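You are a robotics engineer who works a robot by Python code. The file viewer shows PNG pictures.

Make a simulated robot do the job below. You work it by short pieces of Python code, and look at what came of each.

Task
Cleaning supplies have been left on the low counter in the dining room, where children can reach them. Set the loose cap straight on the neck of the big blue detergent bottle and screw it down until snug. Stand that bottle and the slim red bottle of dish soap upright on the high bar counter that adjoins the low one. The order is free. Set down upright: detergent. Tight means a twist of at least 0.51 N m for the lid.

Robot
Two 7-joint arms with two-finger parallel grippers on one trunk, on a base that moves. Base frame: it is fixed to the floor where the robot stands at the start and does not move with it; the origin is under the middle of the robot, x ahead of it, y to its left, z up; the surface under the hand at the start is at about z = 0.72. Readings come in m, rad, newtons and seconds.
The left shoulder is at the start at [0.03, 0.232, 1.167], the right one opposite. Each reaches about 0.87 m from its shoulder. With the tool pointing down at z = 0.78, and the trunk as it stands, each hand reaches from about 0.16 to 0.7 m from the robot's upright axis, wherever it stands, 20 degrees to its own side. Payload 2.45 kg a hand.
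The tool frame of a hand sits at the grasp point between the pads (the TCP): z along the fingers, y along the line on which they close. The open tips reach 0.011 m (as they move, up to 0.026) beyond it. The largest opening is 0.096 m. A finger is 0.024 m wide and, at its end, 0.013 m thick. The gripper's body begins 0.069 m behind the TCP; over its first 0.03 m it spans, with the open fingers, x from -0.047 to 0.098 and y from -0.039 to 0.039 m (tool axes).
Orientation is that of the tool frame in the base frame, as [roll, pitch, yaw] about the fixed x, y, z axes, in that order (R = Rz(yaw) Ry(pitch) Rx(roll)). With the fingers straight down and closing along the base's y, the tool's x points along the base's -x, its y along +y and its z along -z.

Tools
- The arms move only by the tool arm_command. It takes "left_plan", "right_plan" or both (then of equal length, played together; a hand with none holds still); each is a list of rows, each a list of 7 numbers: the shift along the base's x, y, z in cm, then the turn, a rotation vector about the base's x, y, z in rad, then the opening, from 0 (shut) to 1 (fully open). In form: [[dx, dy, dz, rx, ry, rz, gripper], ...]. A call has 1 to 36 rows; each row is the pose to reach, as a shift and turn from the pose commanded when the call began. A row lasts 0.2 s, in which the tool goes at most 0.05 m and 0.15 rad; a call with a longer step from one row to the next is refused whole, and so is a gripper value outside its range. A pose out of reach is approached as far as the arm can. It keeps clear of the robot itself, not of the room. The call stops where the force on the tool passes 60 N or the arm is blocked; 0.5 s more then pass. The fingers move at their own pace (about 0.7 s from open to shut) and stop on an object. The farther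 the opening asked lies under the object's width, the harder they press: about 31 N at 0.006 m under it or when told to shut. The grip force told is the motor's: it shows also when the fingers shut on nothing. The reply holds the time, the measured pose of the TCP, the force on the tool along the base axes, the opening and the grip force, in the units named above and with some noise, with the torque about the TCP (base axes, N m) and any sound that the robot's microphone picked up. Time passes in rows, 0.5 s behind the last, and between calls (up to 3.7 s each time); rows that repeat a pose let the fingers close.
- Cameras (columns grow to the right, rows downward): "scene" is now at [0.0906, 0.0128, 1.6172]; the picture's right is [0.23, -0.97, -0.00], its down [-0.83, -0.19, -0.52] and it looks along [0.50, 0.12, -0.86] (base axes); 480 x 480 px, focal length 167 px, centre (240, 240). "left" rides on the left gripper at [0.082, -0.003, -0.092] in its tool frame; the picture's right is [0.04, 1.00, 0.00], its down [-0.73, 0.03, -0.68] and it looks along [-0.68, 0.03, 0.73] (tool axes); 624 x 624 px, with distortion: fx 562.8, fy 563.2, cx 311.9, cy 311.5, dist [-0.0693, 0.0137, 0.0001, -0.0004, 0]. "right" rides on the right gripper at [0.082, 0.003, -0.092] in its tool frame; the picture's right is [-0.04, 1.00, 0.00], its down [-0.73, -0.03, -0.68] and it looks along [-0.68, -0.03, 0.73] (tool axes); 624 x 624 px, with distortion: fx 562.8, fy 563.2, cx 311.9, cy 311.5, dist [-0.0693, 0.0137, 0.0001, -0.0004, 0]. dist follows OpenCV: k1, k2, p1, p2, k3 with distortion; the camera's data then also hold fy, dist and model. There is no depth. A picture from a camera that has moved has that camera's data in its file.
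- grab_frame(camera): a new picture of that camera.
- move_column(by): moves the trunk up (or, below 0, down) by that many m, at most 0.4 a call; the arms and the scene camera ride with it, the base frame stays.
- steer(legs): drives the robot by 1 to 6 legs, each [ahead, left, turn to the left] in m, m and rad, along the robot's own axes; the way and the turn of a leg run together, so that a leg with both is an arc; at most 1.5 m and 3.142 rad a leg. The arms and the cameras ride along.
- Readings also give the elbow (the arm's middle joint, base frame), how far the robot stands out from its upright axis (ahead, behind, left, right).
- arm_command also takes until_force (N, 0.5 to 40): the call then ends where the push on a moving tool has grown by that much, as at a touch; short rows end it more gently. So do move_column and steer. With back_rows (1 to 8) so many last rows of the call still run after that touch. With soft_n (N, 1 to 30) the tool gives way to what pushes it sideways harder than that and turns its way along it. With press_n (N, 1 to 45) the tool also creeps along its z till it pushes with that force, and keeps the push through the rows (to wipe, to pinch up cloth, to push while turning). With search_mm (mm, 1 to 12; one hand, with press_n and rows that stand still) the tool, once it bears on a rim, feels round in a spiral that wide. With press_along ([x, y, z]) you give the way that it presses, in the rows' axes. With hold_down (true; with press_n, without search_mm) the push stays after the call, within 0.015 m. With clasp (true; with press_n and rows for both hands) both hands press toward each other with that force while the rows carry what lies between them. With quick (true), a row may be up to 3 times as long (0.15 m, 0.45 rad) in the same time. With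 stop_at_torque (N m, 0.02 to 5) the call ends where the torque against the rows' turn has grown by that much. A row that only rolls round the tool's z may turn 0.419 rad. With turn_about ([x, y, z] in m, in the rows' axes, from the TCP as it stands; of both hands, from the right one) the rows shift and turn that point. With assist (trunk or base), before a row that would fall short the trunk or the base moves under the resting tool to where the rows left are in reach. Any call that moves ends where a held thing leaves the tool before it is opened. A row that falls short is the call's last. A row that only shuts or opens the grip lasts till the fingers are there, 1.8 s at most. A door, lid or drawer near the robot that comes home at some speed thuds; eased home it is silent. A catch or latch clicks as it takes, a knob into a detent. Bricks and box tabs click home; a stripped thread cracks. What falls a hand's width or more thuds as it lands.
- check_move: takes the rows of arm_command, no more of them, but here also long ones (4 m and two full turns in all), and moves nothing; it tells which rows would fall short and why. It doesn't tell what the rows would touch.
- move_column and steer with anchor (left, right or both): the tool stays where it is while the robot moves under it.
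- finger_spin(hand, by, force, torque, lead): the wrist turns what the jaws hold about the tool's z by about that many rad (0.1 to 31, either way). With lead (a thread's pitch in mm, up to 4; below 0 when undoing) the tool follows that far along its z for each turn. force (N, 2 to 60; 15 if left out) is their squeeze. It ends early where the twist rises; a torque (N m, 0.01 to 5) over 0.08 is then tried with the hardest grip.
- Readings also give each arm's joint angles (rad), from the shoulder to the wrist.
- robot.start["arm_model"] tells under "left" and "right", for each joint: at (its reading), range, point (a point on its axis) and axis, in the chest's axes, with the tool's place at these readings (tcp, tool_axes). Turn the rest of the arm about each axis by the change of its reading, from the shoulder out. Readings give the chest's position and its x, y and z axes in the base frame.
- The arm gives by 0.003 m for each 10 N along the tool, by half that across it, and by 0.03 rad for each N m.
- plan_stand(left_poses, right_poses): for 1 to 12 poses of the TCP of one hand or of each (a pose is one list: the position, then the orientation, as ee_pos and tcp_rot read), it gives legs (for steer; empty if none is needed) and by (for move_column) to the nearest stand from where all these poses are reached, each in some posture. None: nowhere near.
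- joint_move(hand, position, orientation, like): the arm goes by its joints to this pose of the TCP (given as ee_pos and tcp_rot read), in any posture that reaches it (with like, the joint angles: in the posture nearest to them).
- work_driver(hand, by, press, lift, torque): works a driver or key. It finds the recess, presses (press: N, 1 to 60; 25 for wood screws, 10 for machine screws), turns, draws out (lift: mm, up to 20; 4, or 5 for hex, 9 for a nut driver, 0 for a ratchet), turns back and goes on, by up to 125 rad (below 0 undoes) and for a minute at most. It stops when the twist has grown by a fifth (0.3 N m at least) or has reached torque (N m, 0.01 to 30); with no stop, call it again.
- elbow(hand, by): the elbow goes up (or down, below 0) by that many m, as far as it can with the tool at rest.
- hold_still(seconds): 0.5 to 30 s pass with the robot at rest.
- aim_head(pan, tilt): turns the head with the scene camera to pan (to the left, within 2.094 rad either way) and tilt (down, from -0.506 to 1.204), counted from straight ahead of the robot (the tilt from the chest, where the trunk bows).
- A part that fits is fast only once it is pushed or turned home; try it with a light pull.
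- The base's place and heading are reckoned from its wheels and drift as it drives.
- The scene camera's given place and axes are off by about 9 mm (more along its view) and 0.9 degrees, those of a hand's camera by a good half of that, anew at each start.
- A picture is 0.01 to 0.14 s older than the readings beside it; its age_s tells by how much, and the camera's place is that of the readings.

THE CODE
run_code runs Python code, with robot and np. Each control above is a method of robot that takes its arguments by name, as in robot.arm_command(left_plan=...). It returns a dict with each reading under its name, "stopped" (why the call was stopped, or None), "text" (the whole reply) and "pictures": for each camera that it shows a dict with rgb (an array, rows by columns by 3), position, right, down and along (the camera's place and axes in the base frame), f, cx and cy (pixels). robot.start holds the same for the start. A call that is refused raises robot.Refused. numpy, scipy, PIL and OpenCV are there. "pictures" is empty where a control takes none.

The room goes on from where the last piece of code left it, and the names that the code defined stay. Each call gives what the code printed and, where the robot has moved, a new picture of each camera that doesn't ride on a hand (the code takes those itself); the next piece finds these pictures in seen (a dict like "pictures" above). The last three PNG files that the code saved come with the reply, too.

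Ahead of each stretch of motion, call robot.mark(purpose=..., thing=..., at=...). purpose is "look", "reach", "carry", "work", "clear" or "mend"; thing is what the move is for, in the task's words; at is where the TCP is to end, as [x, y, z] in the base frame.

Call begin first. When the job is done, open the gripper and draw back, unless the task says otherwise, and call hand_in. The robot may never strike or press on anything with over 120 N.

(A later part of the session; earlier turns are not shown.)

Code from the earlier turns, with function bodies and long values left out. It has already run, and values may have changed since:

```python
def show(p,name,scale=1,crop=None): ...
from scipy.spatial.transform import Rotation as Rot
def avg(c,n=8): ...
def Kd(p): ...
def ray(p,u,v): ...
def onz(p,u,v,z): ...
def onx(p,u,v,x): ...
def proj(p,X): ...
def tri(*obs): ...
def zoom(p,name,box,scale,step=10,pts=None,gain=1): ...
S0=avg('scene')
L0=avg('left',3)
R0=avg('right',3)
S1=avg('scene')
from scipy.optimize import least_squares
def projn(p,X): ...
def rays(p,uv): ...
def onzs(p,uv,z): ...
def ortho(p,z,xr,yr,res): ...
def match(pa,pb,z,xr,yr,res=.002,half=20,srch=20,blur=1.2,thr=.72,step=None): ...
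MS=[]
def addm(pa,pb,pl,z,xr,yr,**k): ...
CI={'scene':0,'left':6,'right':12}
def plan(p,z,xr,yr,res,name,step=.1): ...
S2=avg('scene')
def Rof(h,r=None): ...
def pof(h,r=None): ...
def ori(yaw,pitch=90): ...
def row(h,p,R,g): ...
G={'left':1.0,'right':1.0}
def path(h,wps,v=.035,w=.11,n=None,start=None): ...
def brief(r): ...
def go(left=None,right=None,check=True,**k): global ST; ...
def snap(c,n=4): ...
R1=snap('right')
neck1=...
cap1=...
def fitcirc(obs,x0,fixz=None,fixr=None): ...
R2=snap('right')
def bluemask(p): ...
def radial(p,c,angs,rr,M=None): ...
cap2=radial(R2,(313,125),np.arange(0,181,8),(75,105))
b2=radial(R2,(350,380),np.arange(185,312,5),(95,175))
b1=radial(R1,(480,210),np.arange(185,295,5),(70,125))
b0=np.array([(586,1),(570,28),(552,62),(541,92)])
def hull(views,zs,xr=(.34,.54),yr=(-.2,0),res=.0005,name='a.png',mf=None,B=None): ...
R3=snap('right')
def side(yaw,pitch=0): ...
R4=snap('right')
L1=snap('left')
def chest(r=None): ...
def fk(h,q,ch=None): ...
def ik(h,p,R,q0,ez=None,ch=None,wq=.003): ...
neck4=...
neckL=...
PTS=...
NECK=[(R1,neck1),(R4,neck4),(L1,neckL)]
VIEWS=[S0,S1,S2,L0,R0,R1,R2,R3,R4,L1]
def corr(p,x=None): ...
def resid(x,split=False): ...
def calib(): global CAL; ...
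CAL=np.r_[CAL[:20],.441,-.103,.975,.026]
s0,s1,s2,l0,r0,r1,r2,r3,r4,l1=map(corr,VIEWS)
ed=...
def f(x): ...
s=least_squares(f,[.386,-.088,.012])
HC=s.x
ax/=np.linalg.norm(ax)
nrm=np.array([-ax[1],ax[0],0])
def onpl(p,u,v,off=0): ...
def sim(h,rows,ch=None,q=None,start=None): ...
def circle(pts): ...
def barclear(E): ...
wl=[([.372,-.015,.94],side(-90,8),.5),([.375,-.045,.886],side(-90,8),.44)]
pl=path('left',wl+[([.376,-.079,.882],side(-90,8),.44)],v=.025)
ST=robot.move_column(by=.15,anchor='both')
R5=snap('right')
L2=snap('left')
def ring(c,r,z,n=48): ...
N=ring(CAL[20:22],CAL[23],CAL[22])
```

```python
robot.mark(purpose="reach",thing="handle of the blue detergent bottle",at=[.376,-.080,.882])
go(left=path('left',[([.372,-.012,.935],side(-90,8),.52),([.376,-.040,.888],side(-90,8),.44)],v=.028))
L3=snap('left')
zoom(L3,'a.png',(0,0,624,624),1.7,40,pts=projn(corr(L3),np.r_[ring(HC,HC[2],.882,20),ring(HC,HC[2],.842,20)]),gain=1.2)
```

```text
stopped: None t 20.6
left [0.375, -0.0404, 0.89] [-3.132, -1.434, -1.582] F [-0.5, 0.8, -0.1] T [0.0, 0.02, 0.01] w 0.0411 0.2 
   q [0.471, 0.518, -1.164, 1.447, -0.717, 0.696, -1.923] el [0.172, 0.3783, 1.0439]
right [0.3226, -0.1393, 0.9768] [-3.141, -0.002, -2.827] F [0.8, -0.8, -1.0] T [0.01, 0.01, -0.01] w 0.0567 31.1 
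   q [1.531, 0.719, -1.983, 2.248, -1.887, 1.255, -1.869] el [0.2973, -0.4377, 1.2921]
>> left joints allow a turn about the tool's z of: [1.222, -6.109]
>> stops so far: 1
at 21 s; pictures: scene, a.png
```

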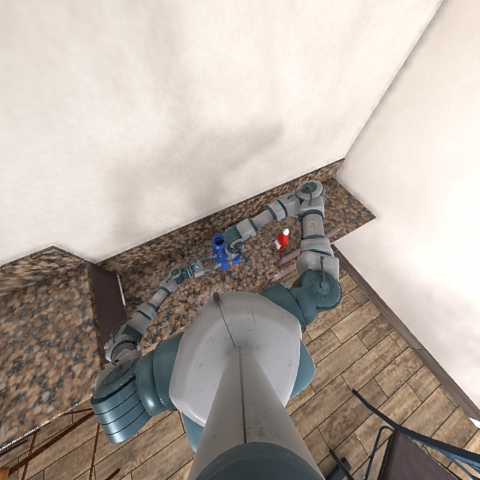

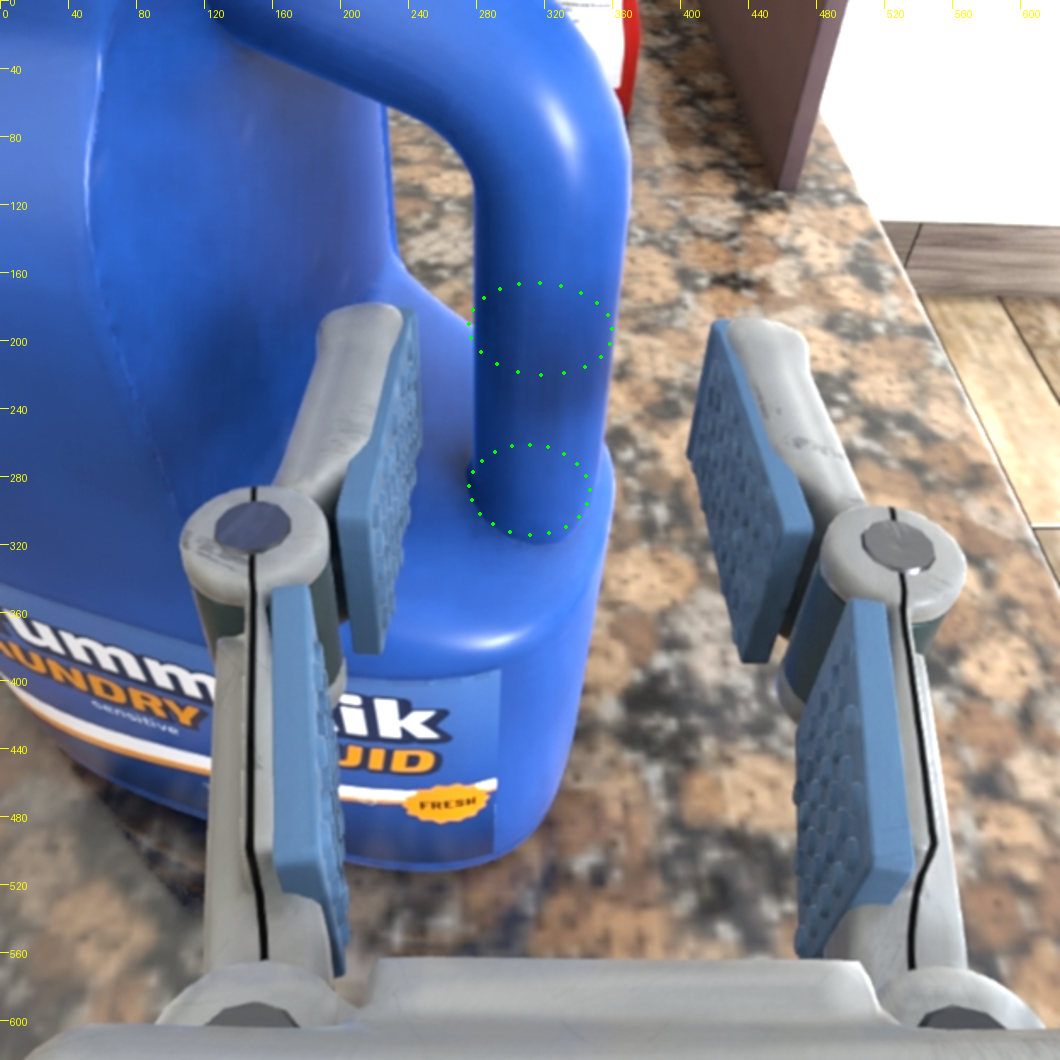

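```python
def tooly(p,h,u,v,xt=.011):
    o,r=ray(corr(p),u,v);R=Rof(h,p['st']).inv();o=R.apply(o-pof(h,p['st']));r=R.apply(r);return o+r*(xt-o[0])/r[0]
a=[tooly(L3,'left',*uv) for uv in[(244,183),(419,189),(207,299),(463,309),(148,311),(528,322)]];print(np.array(a))
off=np.mean([x[1] for x in a]);print(off)
yl=Rof('left').apply([0,1,0]);tgt=np.array([HC[0]-.0006,-.080,.881])-yl*off;print(tgt)
assert abs(off)<.003
pl=path('left',[(tgt,side(-90,8),.42)],v=.018);pl+=[pl[-1][:6]+[0.]]*2
go(left=pl)
L4=snap('left');R6=snap('right')
zoom(L4,'a.png',(0,0,624,624),1.5,40,gain=1.2)
zoom(R6,'b.png',(200,420,460,620),4,20,pts=projn(corr(R6),N))
```

```text
[[ 0.011  -0.0197  0.0225]
 [ 0.011   0.0223  0.0231]
 [ 0.011  -0.023  -0.0189]
 [ 0.011   0.0243 -0.0194]
 [ 0.011  -0.033  -0.0226]
 [ 0.011   0.036  -0.0223]]
0.0011559069160934881
[ 0.3767 -0.08    0.881 ]
stopped: None t 22.5
left [0.3781, -0.0791, 0.88] [-3.123, -1.425, -1.585] F [1.5, -1.1, 1.0] T [0.04, 0.06, 0.14] w 0.0239 31.4 
   q [0.482, 0.424, -1.189, 1.386, -0.749, 0.651, -1.916] el [0.1771, 0.3487, 1.0346]
right [0.3227, -0.1396, 0.9768] [-3.141, -0.002, -2.827] F [-0.4, -0.1, -0.5] T [0.03, 0.0, -0.03] w 0.0567 31.3 
   q [1.531, 0.719, -1.983, 2.248, -1.887, 1.255, -1.869] el [0.2973, -0.4377, 1.2921]
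>> left_mean force: [0.67, 0.09, 0.5]
>> right_mean force: [-0.32, -0.6, -0.33]
>> left joints allow a turn about the tool's z of: [1.222, -6.109]
>> stops so far: 1
at 23 s; pictures: scene, a.png, b.png
```

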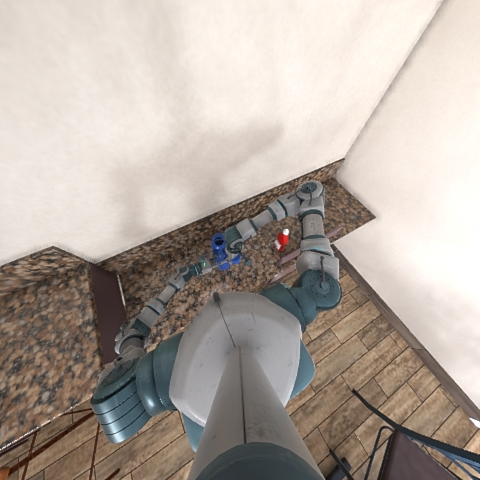

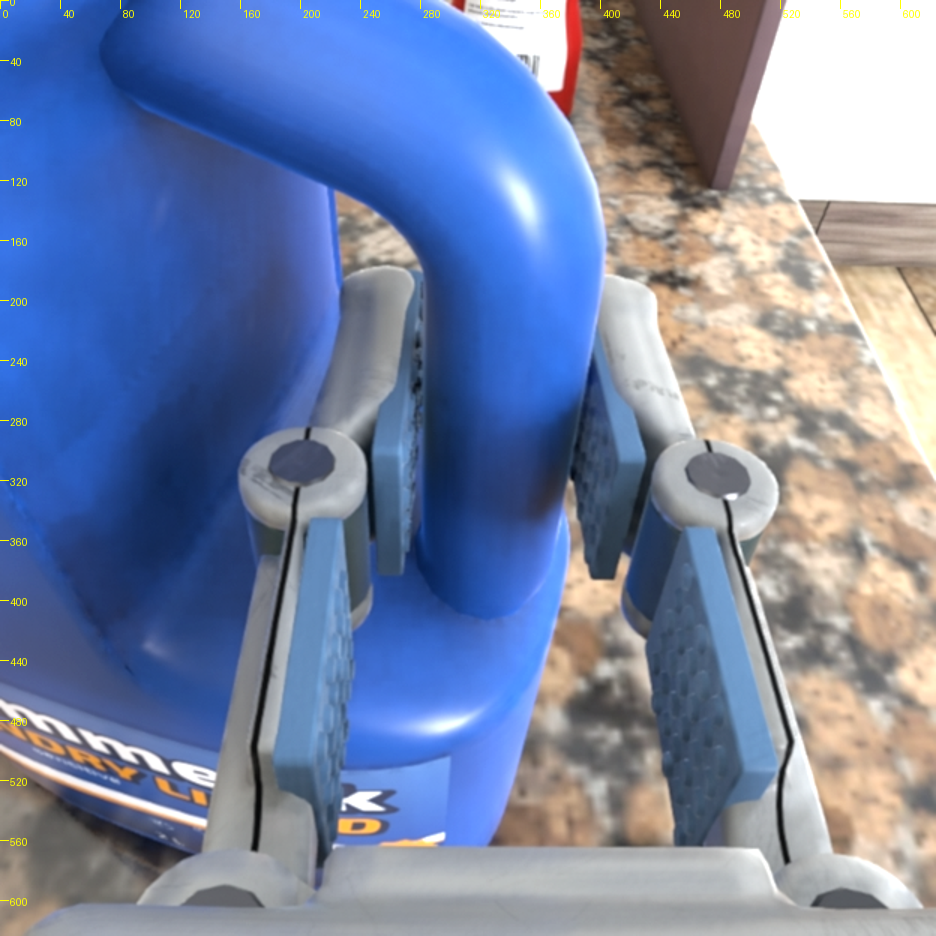

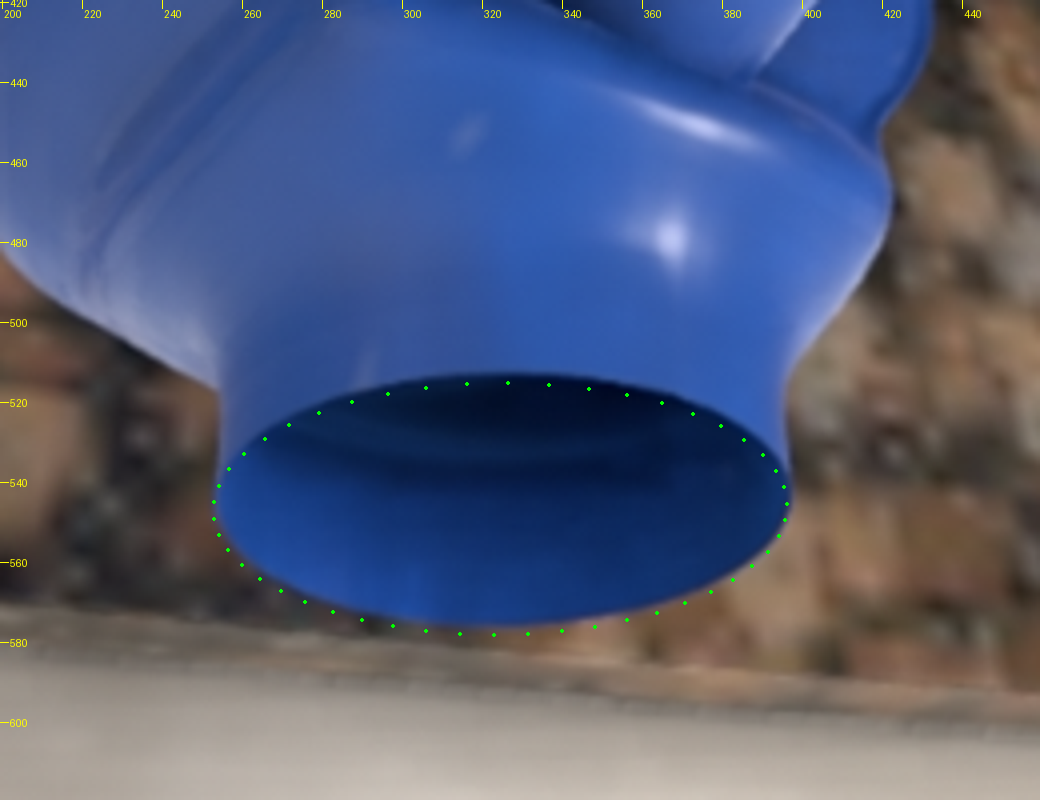

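```python
capb=radial(R3,(312,220),np.arange(215,326,6),(105,135))
capt=np.array([(168,300),(172,325),(183,350),(203,375),(235,397),(270,408.5),(312,413),(352,409),(390,396),(420,374),(443,345),(455,315),(457,290)],float)
cb=fitcirc([(R3,capb)],[.3,-.14,.72,.028],fixz=CAL[18]);ct=fitcirc([(R3,capt)],[.3,-.14,.72,.028],fixz=.758)
print(cb,ct,pof('right',R3['st']))
print([tooly(R6,'right',*uv) for uv in[(183,202),(439,193),(55,355),(570,340)]])
robot.mark(purpose="carry",thing="loose cap to the neck of the blue detergent bottle",at=[0.440,-0.102,0.995])
go(right=path('right',[([.37,-.125,1.018],ori(18),.45),([.4405,-.1025,1.020],ori(18),.45)],v=.025))
R7=snap('right');zoom(R7,'a.png',(130,0,500,300),3,20,pts=projn(corr(R7),N),gain=1.3)
```

```text
(array([ 0.2998, -0.1411,  0.7202,  0.0296]), 0.49547613938647617) (array([ 0.3004, -0.1408,  0.758 ,  0.0284]), 1.6515441033928782) [ 0.2997 -0.1409  0.7525]
[array([ 0.011 , -0.028 ,  0.0222]), array([0.011 , 0.0288, 0.0218]), array([ 0.011 , -0.0417, -0.0238]), array([ 0.011 ,  0.0423, -0.0239])]
stopped: None t 24.4
left [0.387, -0.0744, 0.8853] [3.059, -1.44, -1.459] F [23.1, 6.6, 9.5] T [-0.4, 0.56, 0.33] w 0.0242 31.1 
   q [0.483, 0.426, -1.168, 1.374, -0.73, 0.656, -1.911] el [0.1793, 0.3521, 1.0367]
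right [0.4338, -0.1017, 1.0225] [3.137, -0.031, -2.803] F [-22.9, -6.8, 4.4] T [-0.03, 0.5, 0.74] w 0.0573 30.7 
   q [1.588, 0.55, -1.847, 1.85, -1.607, 1.325, -2.18] el [0.3286, -0.3841, 1.3144]
>> right joints allow a turn about the tool's z of: [5.236, -0.698]
>> stops so far: 1
at 24 s; pictures: scene, a.png
```

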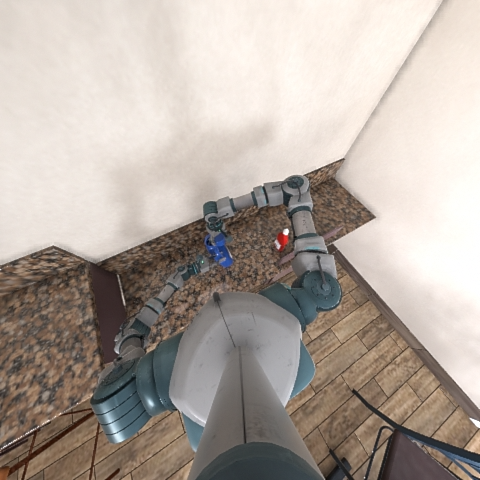

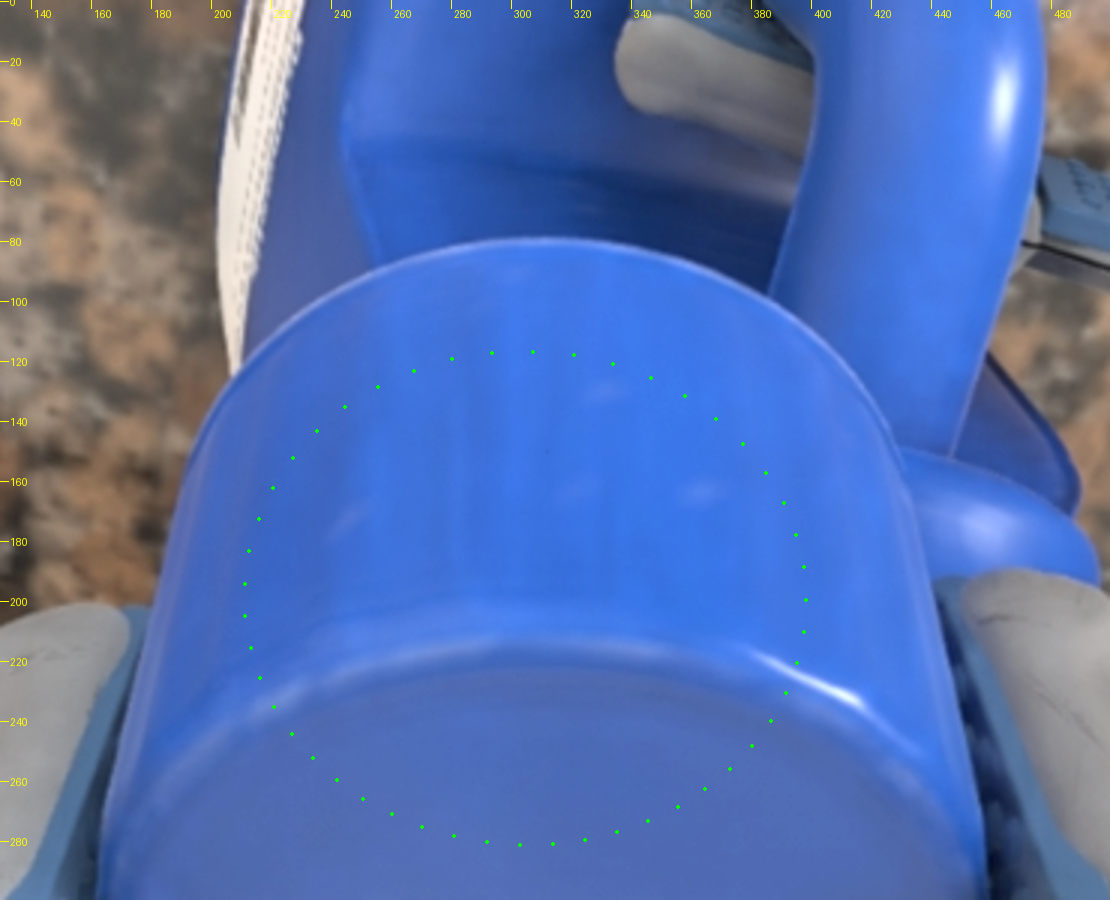

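```python
S3=snap('scene',8);L5=snap('left')
zoom(S3,'a.png',(170,195,260,285),11,10,gain=1.4,pts=projn(corr(S3),N[::4]))
zoom(R7,'b.png',(0,0,624,624),1.7,40,gain=1.2)
zoom(L5,'c.png',(0,0,624,624),1.5,40,gain=1.2)
```

```text
at 24 s; pictures: a.png, b.png, c.png
```

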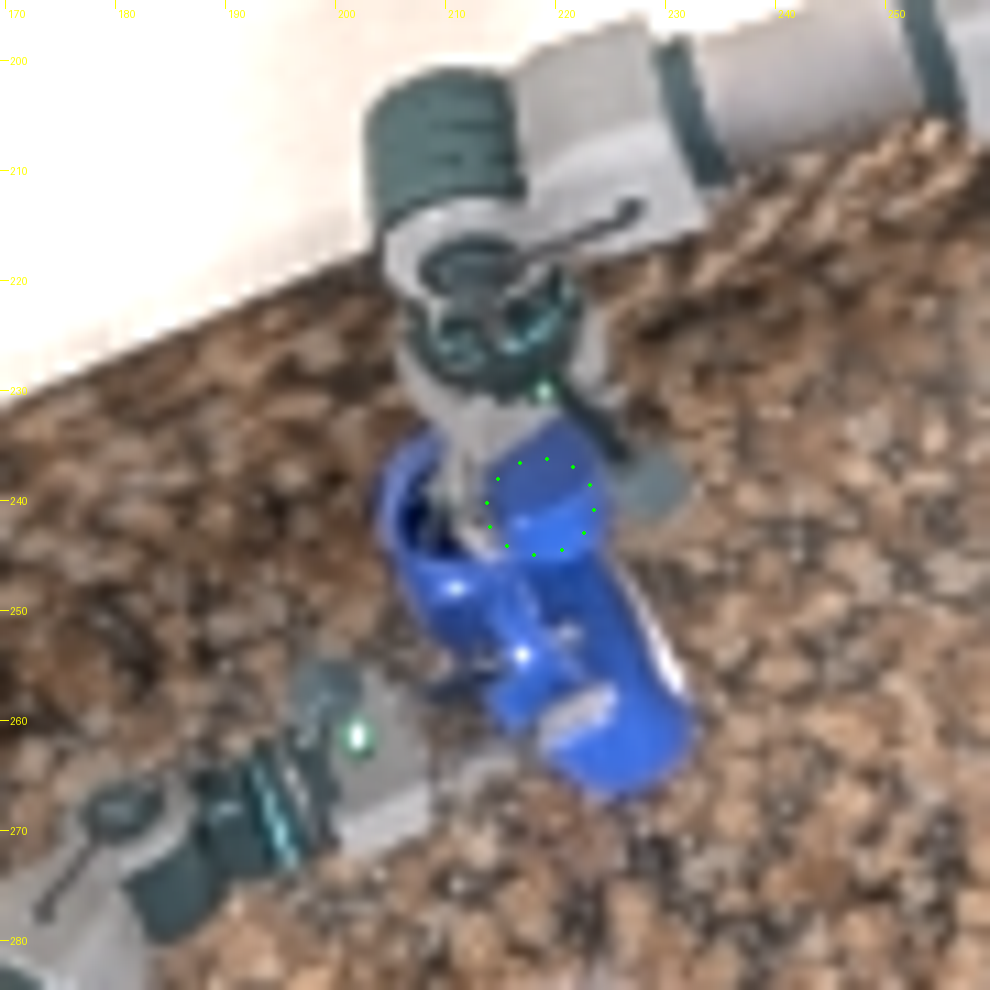

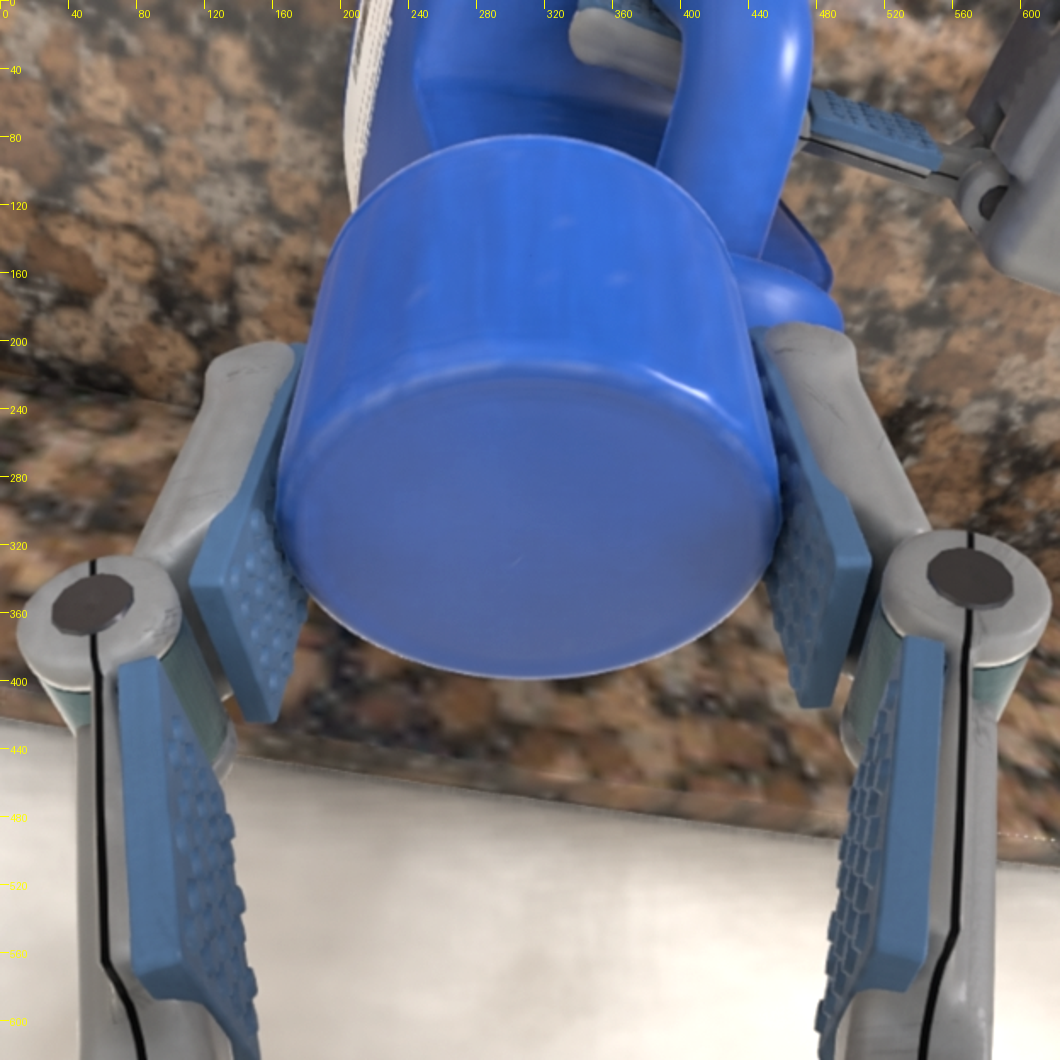

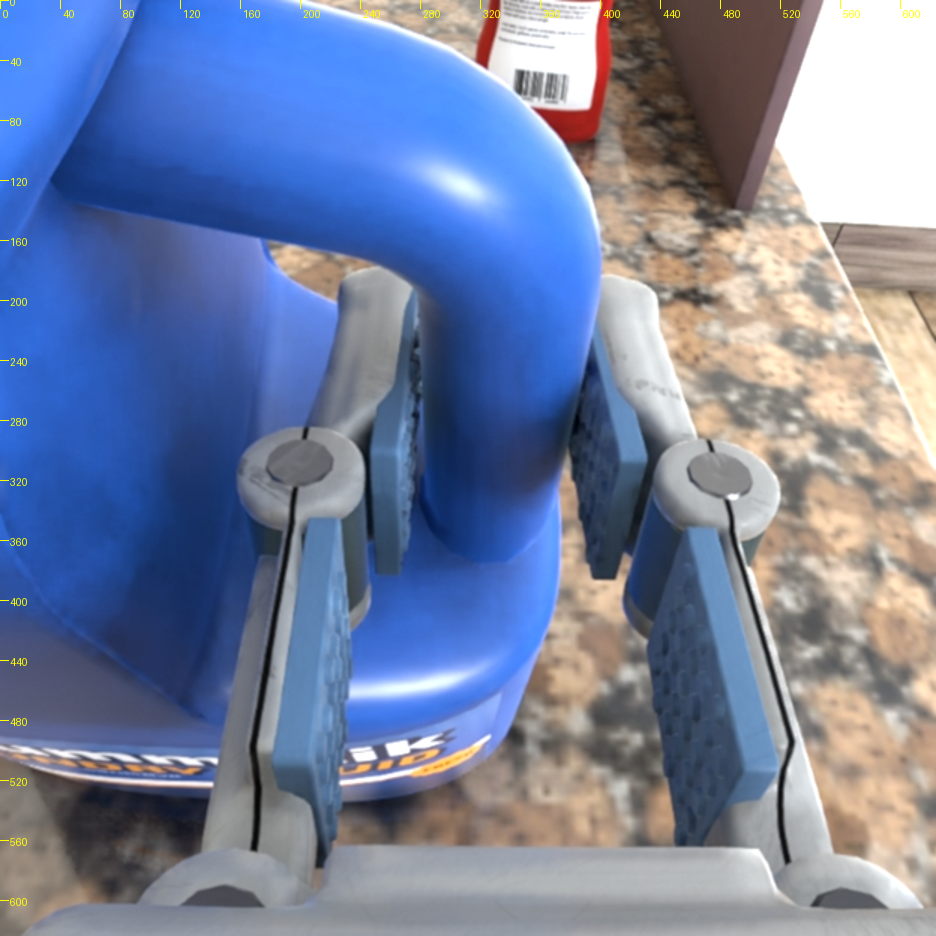

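```python
robot.mark(purpose="mend",thing="loose cap off the side of the bottle's neck",at=[0.40,-0.114,1.065])
rel=[(-.6,-.2,0),(-1.3,-.4,.1),(-2,-.6,.3),(-2.8,-.8,.6),(-3.5,-1.0,1.2),(-4,-1.15,2.2),(-4,-1.15,3.5),(-4,-1.15,4.5)]
go(right=[list(a)+[0,0,0,.45] for a in rel])
R8=snap('right');S4=snap('scene',8);L6=snap('left')
zoom(S4,'a.png',(170,195,260,285),10,10,gain=1.4,pts=projn(corr(S4),N[::4]))
zoom(R8,'b.png',(0,0,624,624),1.7,40,gain=1.2,pts=projn(corr(R8),N))
zoom(L6,'c.png',(0,0,624,624),1.5,40,gain=1.2)
```

```text
stopped: None t 26.3
left [0.3793, -0.0788, 0.8813] [-3.016, -1.423, -1.69] F [4.3, -0.1, 1.0] T [0.21, -0.42, -0.02] w 0.0242 30.3 
   q [0.485, 0.426, -1.189, 1.388, -0.757, 0.646, -1.923] el [0.182, 0.3483, 1.0398]
right [0.402, -0.114, 1.0665] [-3.141, -0.001, -2.828] F [0.3, -0.8, 0.8] T [0.02, 0.01, 0.03] w 0.0573 30.9 
   q [1.676, 0.635, -1.822, 2.042, -1.587, 1.365, -2.059] el [0.3136, -0.415, 1.3401]
>> right joints allow a turn about the tool's z of: [5.061, -0.873]
>> stops so far: 1
at 26 s; pictures: scene, a.png, b.png, c.png
```

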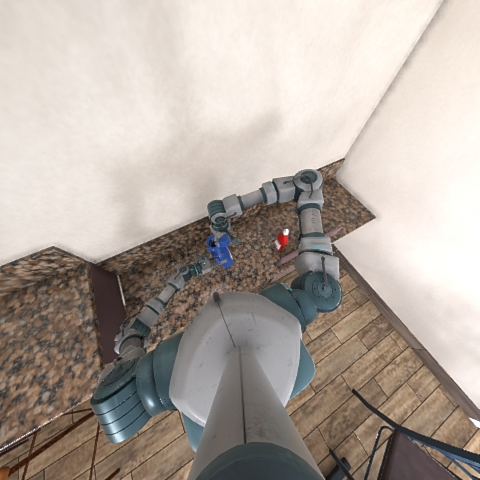

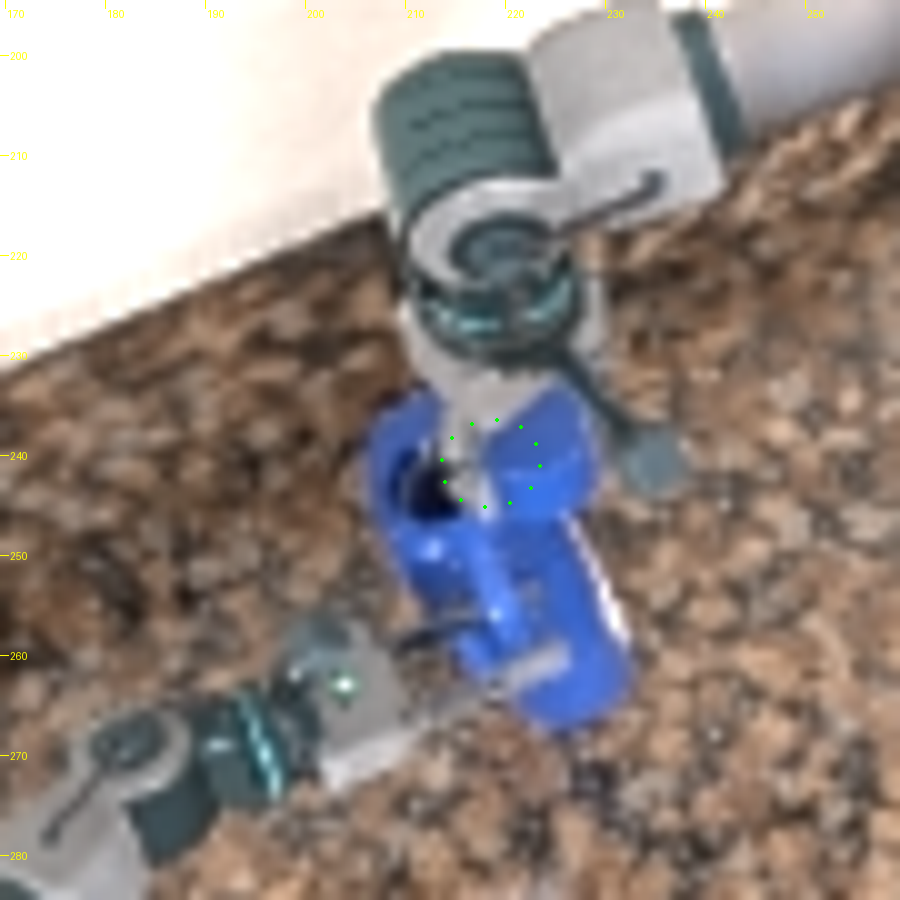

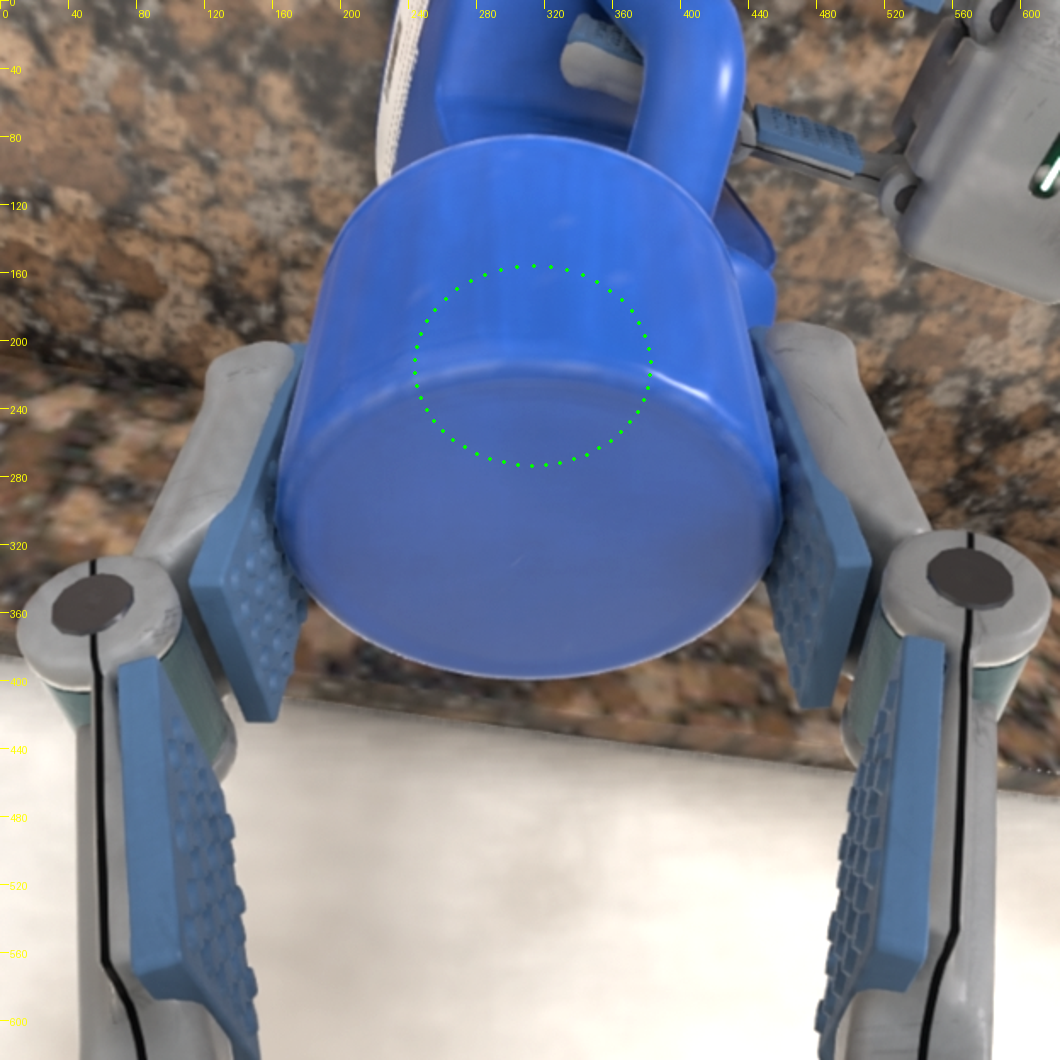

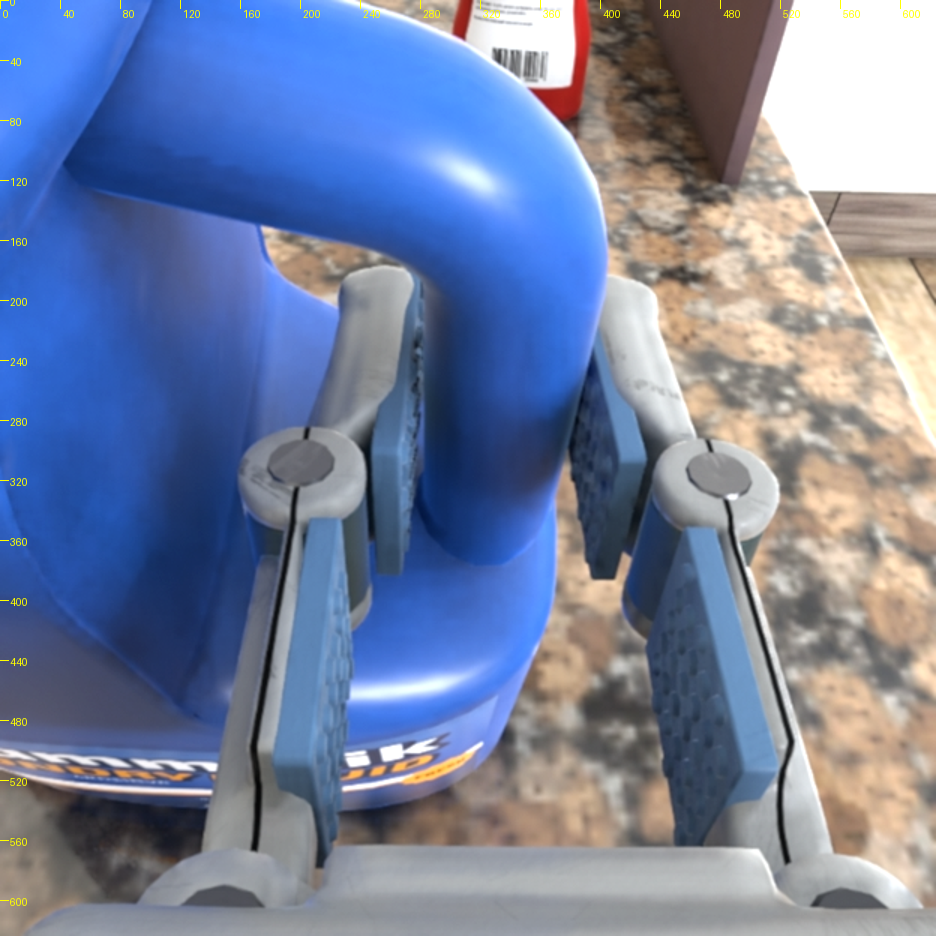

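```python
zoom(L6,'a.png',(0,440,380,560),3.5,20,gain=1.3)
zoom(L3,'b.png',(0,340,380,530),3.5,20,gain=1.2)
zoom(R8,'c.png',(200,0,480,200),4.5,20,gain=1.4)
```

```text
at 26 s; pictures: a.png, b.png, c.png
```

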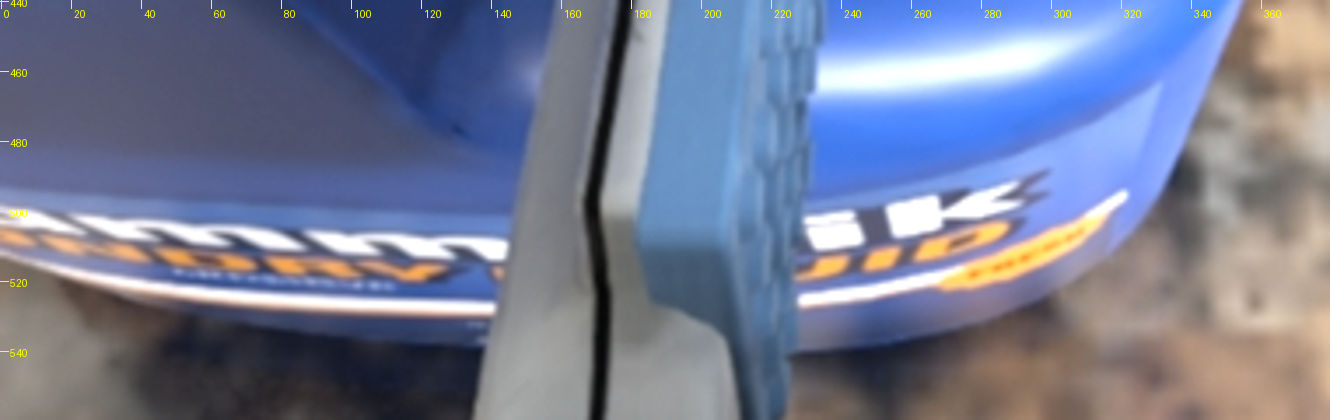

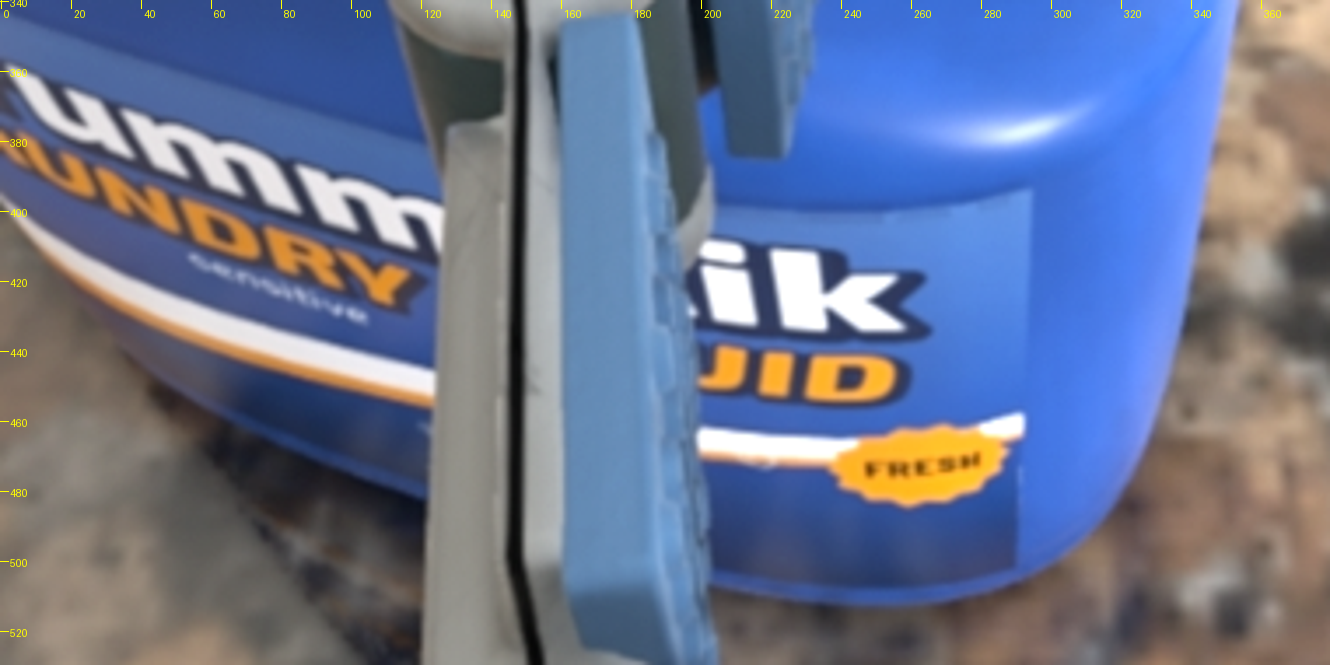

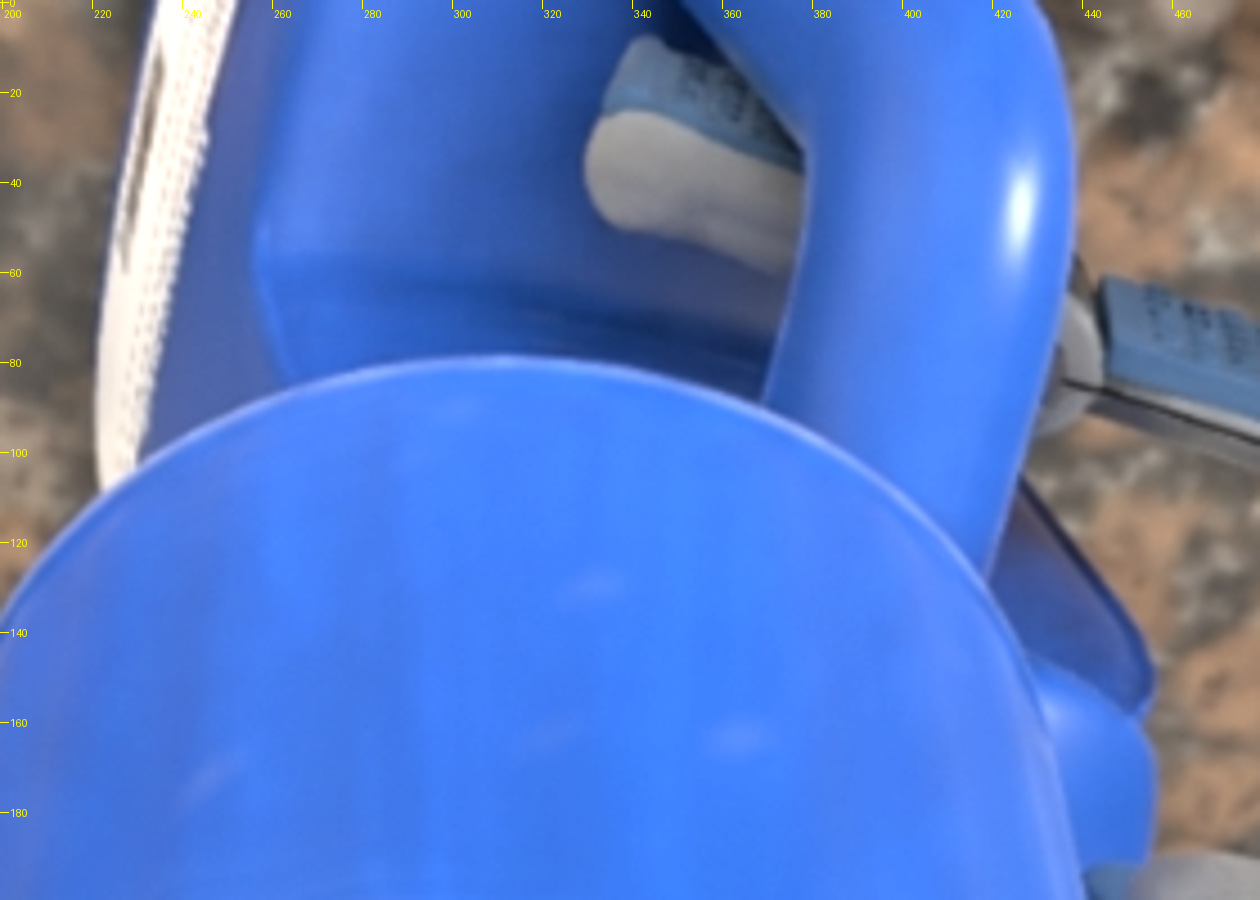

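```python
l3,l4,l6,r8,s4=map(corr,(L3,L4,L6,R8,S4))
ZL=CAL[18]
Bp=np.r_[onzs(r2,b2,ZL+.002),onzs(r1,b1,ZL+.002),onzs(r0,b0,ZL+.002),onzs(l3,[(50,452),(80,467),(115,481),(215,510.5),(255,512),(290,505),(312,490)],ZL+.002),onzs(l1,[(190,400),(240,420),(280,429),(320,431),(350,423)],ZL+.002)]
def f(x):
    q=(Bp[:,:2]-x[:2])@np.array([[np.cos(x[2]),-np.sin(x[2])],[np.sin(x[2]),np.cos(x[2])]])
    return np.r_[((abs(q[:,0]/x[3])**x[5]+abs(q[:,1]/x[4])**x[5])**(1/x[5])-1)*50,(x[:2]-CAL[20:22])*2000]
SE=least_squares(f,[.44,-.1,-.25,.08,.045,3],loss='cauchy').x;print('base',SE,np.degrees(SE[2]))
RB0=Rot.from_euler('z',SE[2]);TB0=np.r_[SE[:2],ZL]
def onbody(p,u,v):
    o,r=ray(p,u,v);t=np.arange(.05,.6,.0001);X=RB0.inv().apply(o+t[:,None]*r-TB0)
    return X[np.argmax(abs(X[:,0]/SE[3])**SE[5]+abs(X[:,1]/SE[4])**SE[5]<1)]
feat=[((294.5,393),(331.5,463.5)),((292,458),(321,494.5)),((263,472),(292,512)),((222,411),(254,496)),((109,426),(118,519.5)),((103,430),(110,521)),((56,414),(52,517)),((290,498),(318,510))]
FB=np.array([onbody(l3,*a) for a,b in feat]);print(FB)
def raydist(p,uv,Ps):
    r=rays(p,uv);D=Ps-p['position'];return np.linalg.norm(np.cross(D[None],r[:,None]),axis=2).min(1)
def hcurve(x):
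    z=np.arange(.11,.19,.0005);s=np.arange(-.058,-.01,.0005)
    return np.c_[np.full_like(z,x[0]),np.full_like(z,x[1]),z],np.c_[s,np.full_like(s,x[1]),x[2]+x[3]*(s+.04)]
ov=[(l1,[(321.5,205),(323.5,240),(325.3,275),(365.7,205),(367,240)]),(r2,[(386,570),(388.5,620),(467,560),(476,620)]),(l3,[(279,130),(279,190),(366,160),(356,250)])]
ot=[(l1,[(285,117),(310,128),(260,160),(290,172)]),(l3,[(150,27),(190,45),(230,62)]),(l4,[(110,77),(160,100),(215,124)]),(r4,[(395,432),(412,407)])]
def f(x):
    a,b=[RB0.apply(c)+TB0 for c in hcurve(x)]
    return np.concatenate([raydist(p,uv,a)-x[4] for p,uv in ov]+[raydist(p,uv,b)-x[4] for p,uv in ot])*1000
s=least_squares(f,[-.0676,0.003,.207,.5,.012],x_scale=[.01,.01,.01,.3,.01],loss='soft_l1');HX=s.x;print('handle',HX,s.fun.round(1))
def fitpose(x0,fe,ov,ot,nk=[],extra=None):
    def f(x):
        R=Rot.from_rotvec([x[3],x[4],0])*Rot.from_euler('z',x[5]);a,b=[R.apply(c)+x[:3] for c in hcurve(HX)]
        o=[(projn(p,R.apply(X)+x[:3])-uv).ravel()/3 for p,X,uv in fe]
        o+=[(raydist(p,uv,a)-HX[4])*1000 for p,uv in ov]+[(raydist(p,uv,b)-HX[4])*1000 for p,uv in ot]
        o+=[(projn(p,R.apply(RB0.inv().apply(CAL[20:23]-TB0))+x[:3])-uv)/1 for p,uv in nk]
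        return np.concatenate(o)
    s=least_squares(f,x0,loss='soft_l1',x_scale=.01);print(s.x[:3],np.degrees(s.x[3:]),s.fun.round(1));return s.x
BP=fitpose([.44,-.12,.72,-.2,0,-.1],[(l6,FB,np.array([b for a,b in feat]))],[(l6,[(283,220),(402,190),(395,235)]),(r8,[(352,2),(365,17),(375,28),(428,1)])],[(l6,[(80,127),(130,138),(200,154),(270,3),(300,16)]),(r8,[(375.5,62),(369,88),(435,72),(427,102),(420,126)])],[(s4,(213.3,242.3))])
t=np.linspace(0,2*np.pi,90);OUT=np.c_[SE[3]*np.sign(np.cos(t))*abs(np.cos(t))**(2/SE[5]),SE[4]*np.sign(np.sin(t))*abs(np.sin(t))**(2/SE[5]),0*t]
RBn=Rot.from_rotvec([BP[3],BP[4],0])*Rot.from_euler('z',BP[5]);W=RBn.apply(OUT)+BP[:3];print('lowest',W[W[:,2].argmin()],W[:,2].max())
```

```text
base [ 0.441  -0.1011 -0.2944  0.0811  0.0454  2.8532] -16.866104439255352
[[-0.072   0.0294  0.1025]
 [-0.0721  0.0293  0.0521]
 [-0.0623  0.0363  0.0469]
 [-0.0508  0.0408  0.0978]
 [-0.0036  0.0454  0.0667]
 [ 0.0006  0.0454  0.0608]
 [ 0.0223  0.045   0.0601]
 [-0.072   0.0294  0.0088]]
handle [-0.068  -0.0012  0.2105  0.2897  0.0117] [ 0.2  0.6  1.2 -1.  -0.4 -0.5  0.   1.   0.4 -0.3 -0.3  0.   0.9  0.5
 -0.1 -0.6 -0.5  0.9  0.7  0.3 -0.3 -0.4 -0.7 -0.3 -1.1]
[ 0.4475 -0.1117  0.7254] [-9.3085 -0.4897 -1.5576] [-1.  -2.  -0.1 -1.   0.4  0.  -0.   0.2  0.3  0.2  0.5  0.3 -0.1 -0.
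 -0.8  0.4 -1.1  0.3  1.2  1.7  1.   0.3 -1.8  0.6  0.5  0.3  0.8  0.3
  0.1 -0.  -0.2  0.2  0.4 -0.4 -0.1]
lowest [ 0.4232 -0.0668  0.7179] 0.7330006312034303
at 26 s; pictures: none, as the robot has not moved
```

```python
piv=np.array([.44,-.067,ZL]);p0=pof('left');rows=[]
for a in [1,2.8,4.8,6.6,8.0,9.0]:
    Rr=Rot.from_euler('x',a,degrees=True);rows.append(list((piv+Rr.apply(p0-piv)-p0)*100)+list(Rr.as_rotvec())+[0.])
rows+=[rows[-1][:6]+[.36]]*2
robot.mark(purpose="mend",thing="blue detergent bottle, upright again",at=list(p0+np.array(rows[-1][:3])/100))
go(left=rows)
R9=snap('right');S5=snap('scene',8);L7=snap('left')
zoom(S5,'a.png',(170,195,260,285),10,10,gain=1.4)
zoom(R9,'b.png',(0,0,624,624),1.7,40,gain=1.2)
zoom(L7,'c.png',(0,0,624,624),2,20,gain=1.2)
```

```text
stopped: None t 28.2
left [0.3753, -0.104, 0.8768] [3.13, -1.27, -1.561] F [-0.4, -0.6, 0.2] T [0.01, -0.03, 0.01] w 0.0343 0.0 
   q [0.651, 0.422, -1.414, 1.45, -0.852, 0.45, -1.689] el [0.2202, 0.349, 1.0634]
right [0.4019, -0.1139, 1.0663] [-3.141, -0.001, -2.828] F [-0.4, -0.8, 0.4] T [0.04, 0.01, -0.01] w 0.0573 31.3 
   q [1.676, 0.635, -1.822, 2.042, -1.588, 1.365, -2.059] el [0.3142, -0.4117, 1.342]
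>> left_mean force: [-0.03, -0.34, -0.03]
>> right_mean force: [0.21, 0.19, -0.55]
>> left joints allow a turn about the tool's z of: [1.571, -6.109]
>> stops so far: 1
at 28 s; pictures: scene, a.png, b.png, c.png
```

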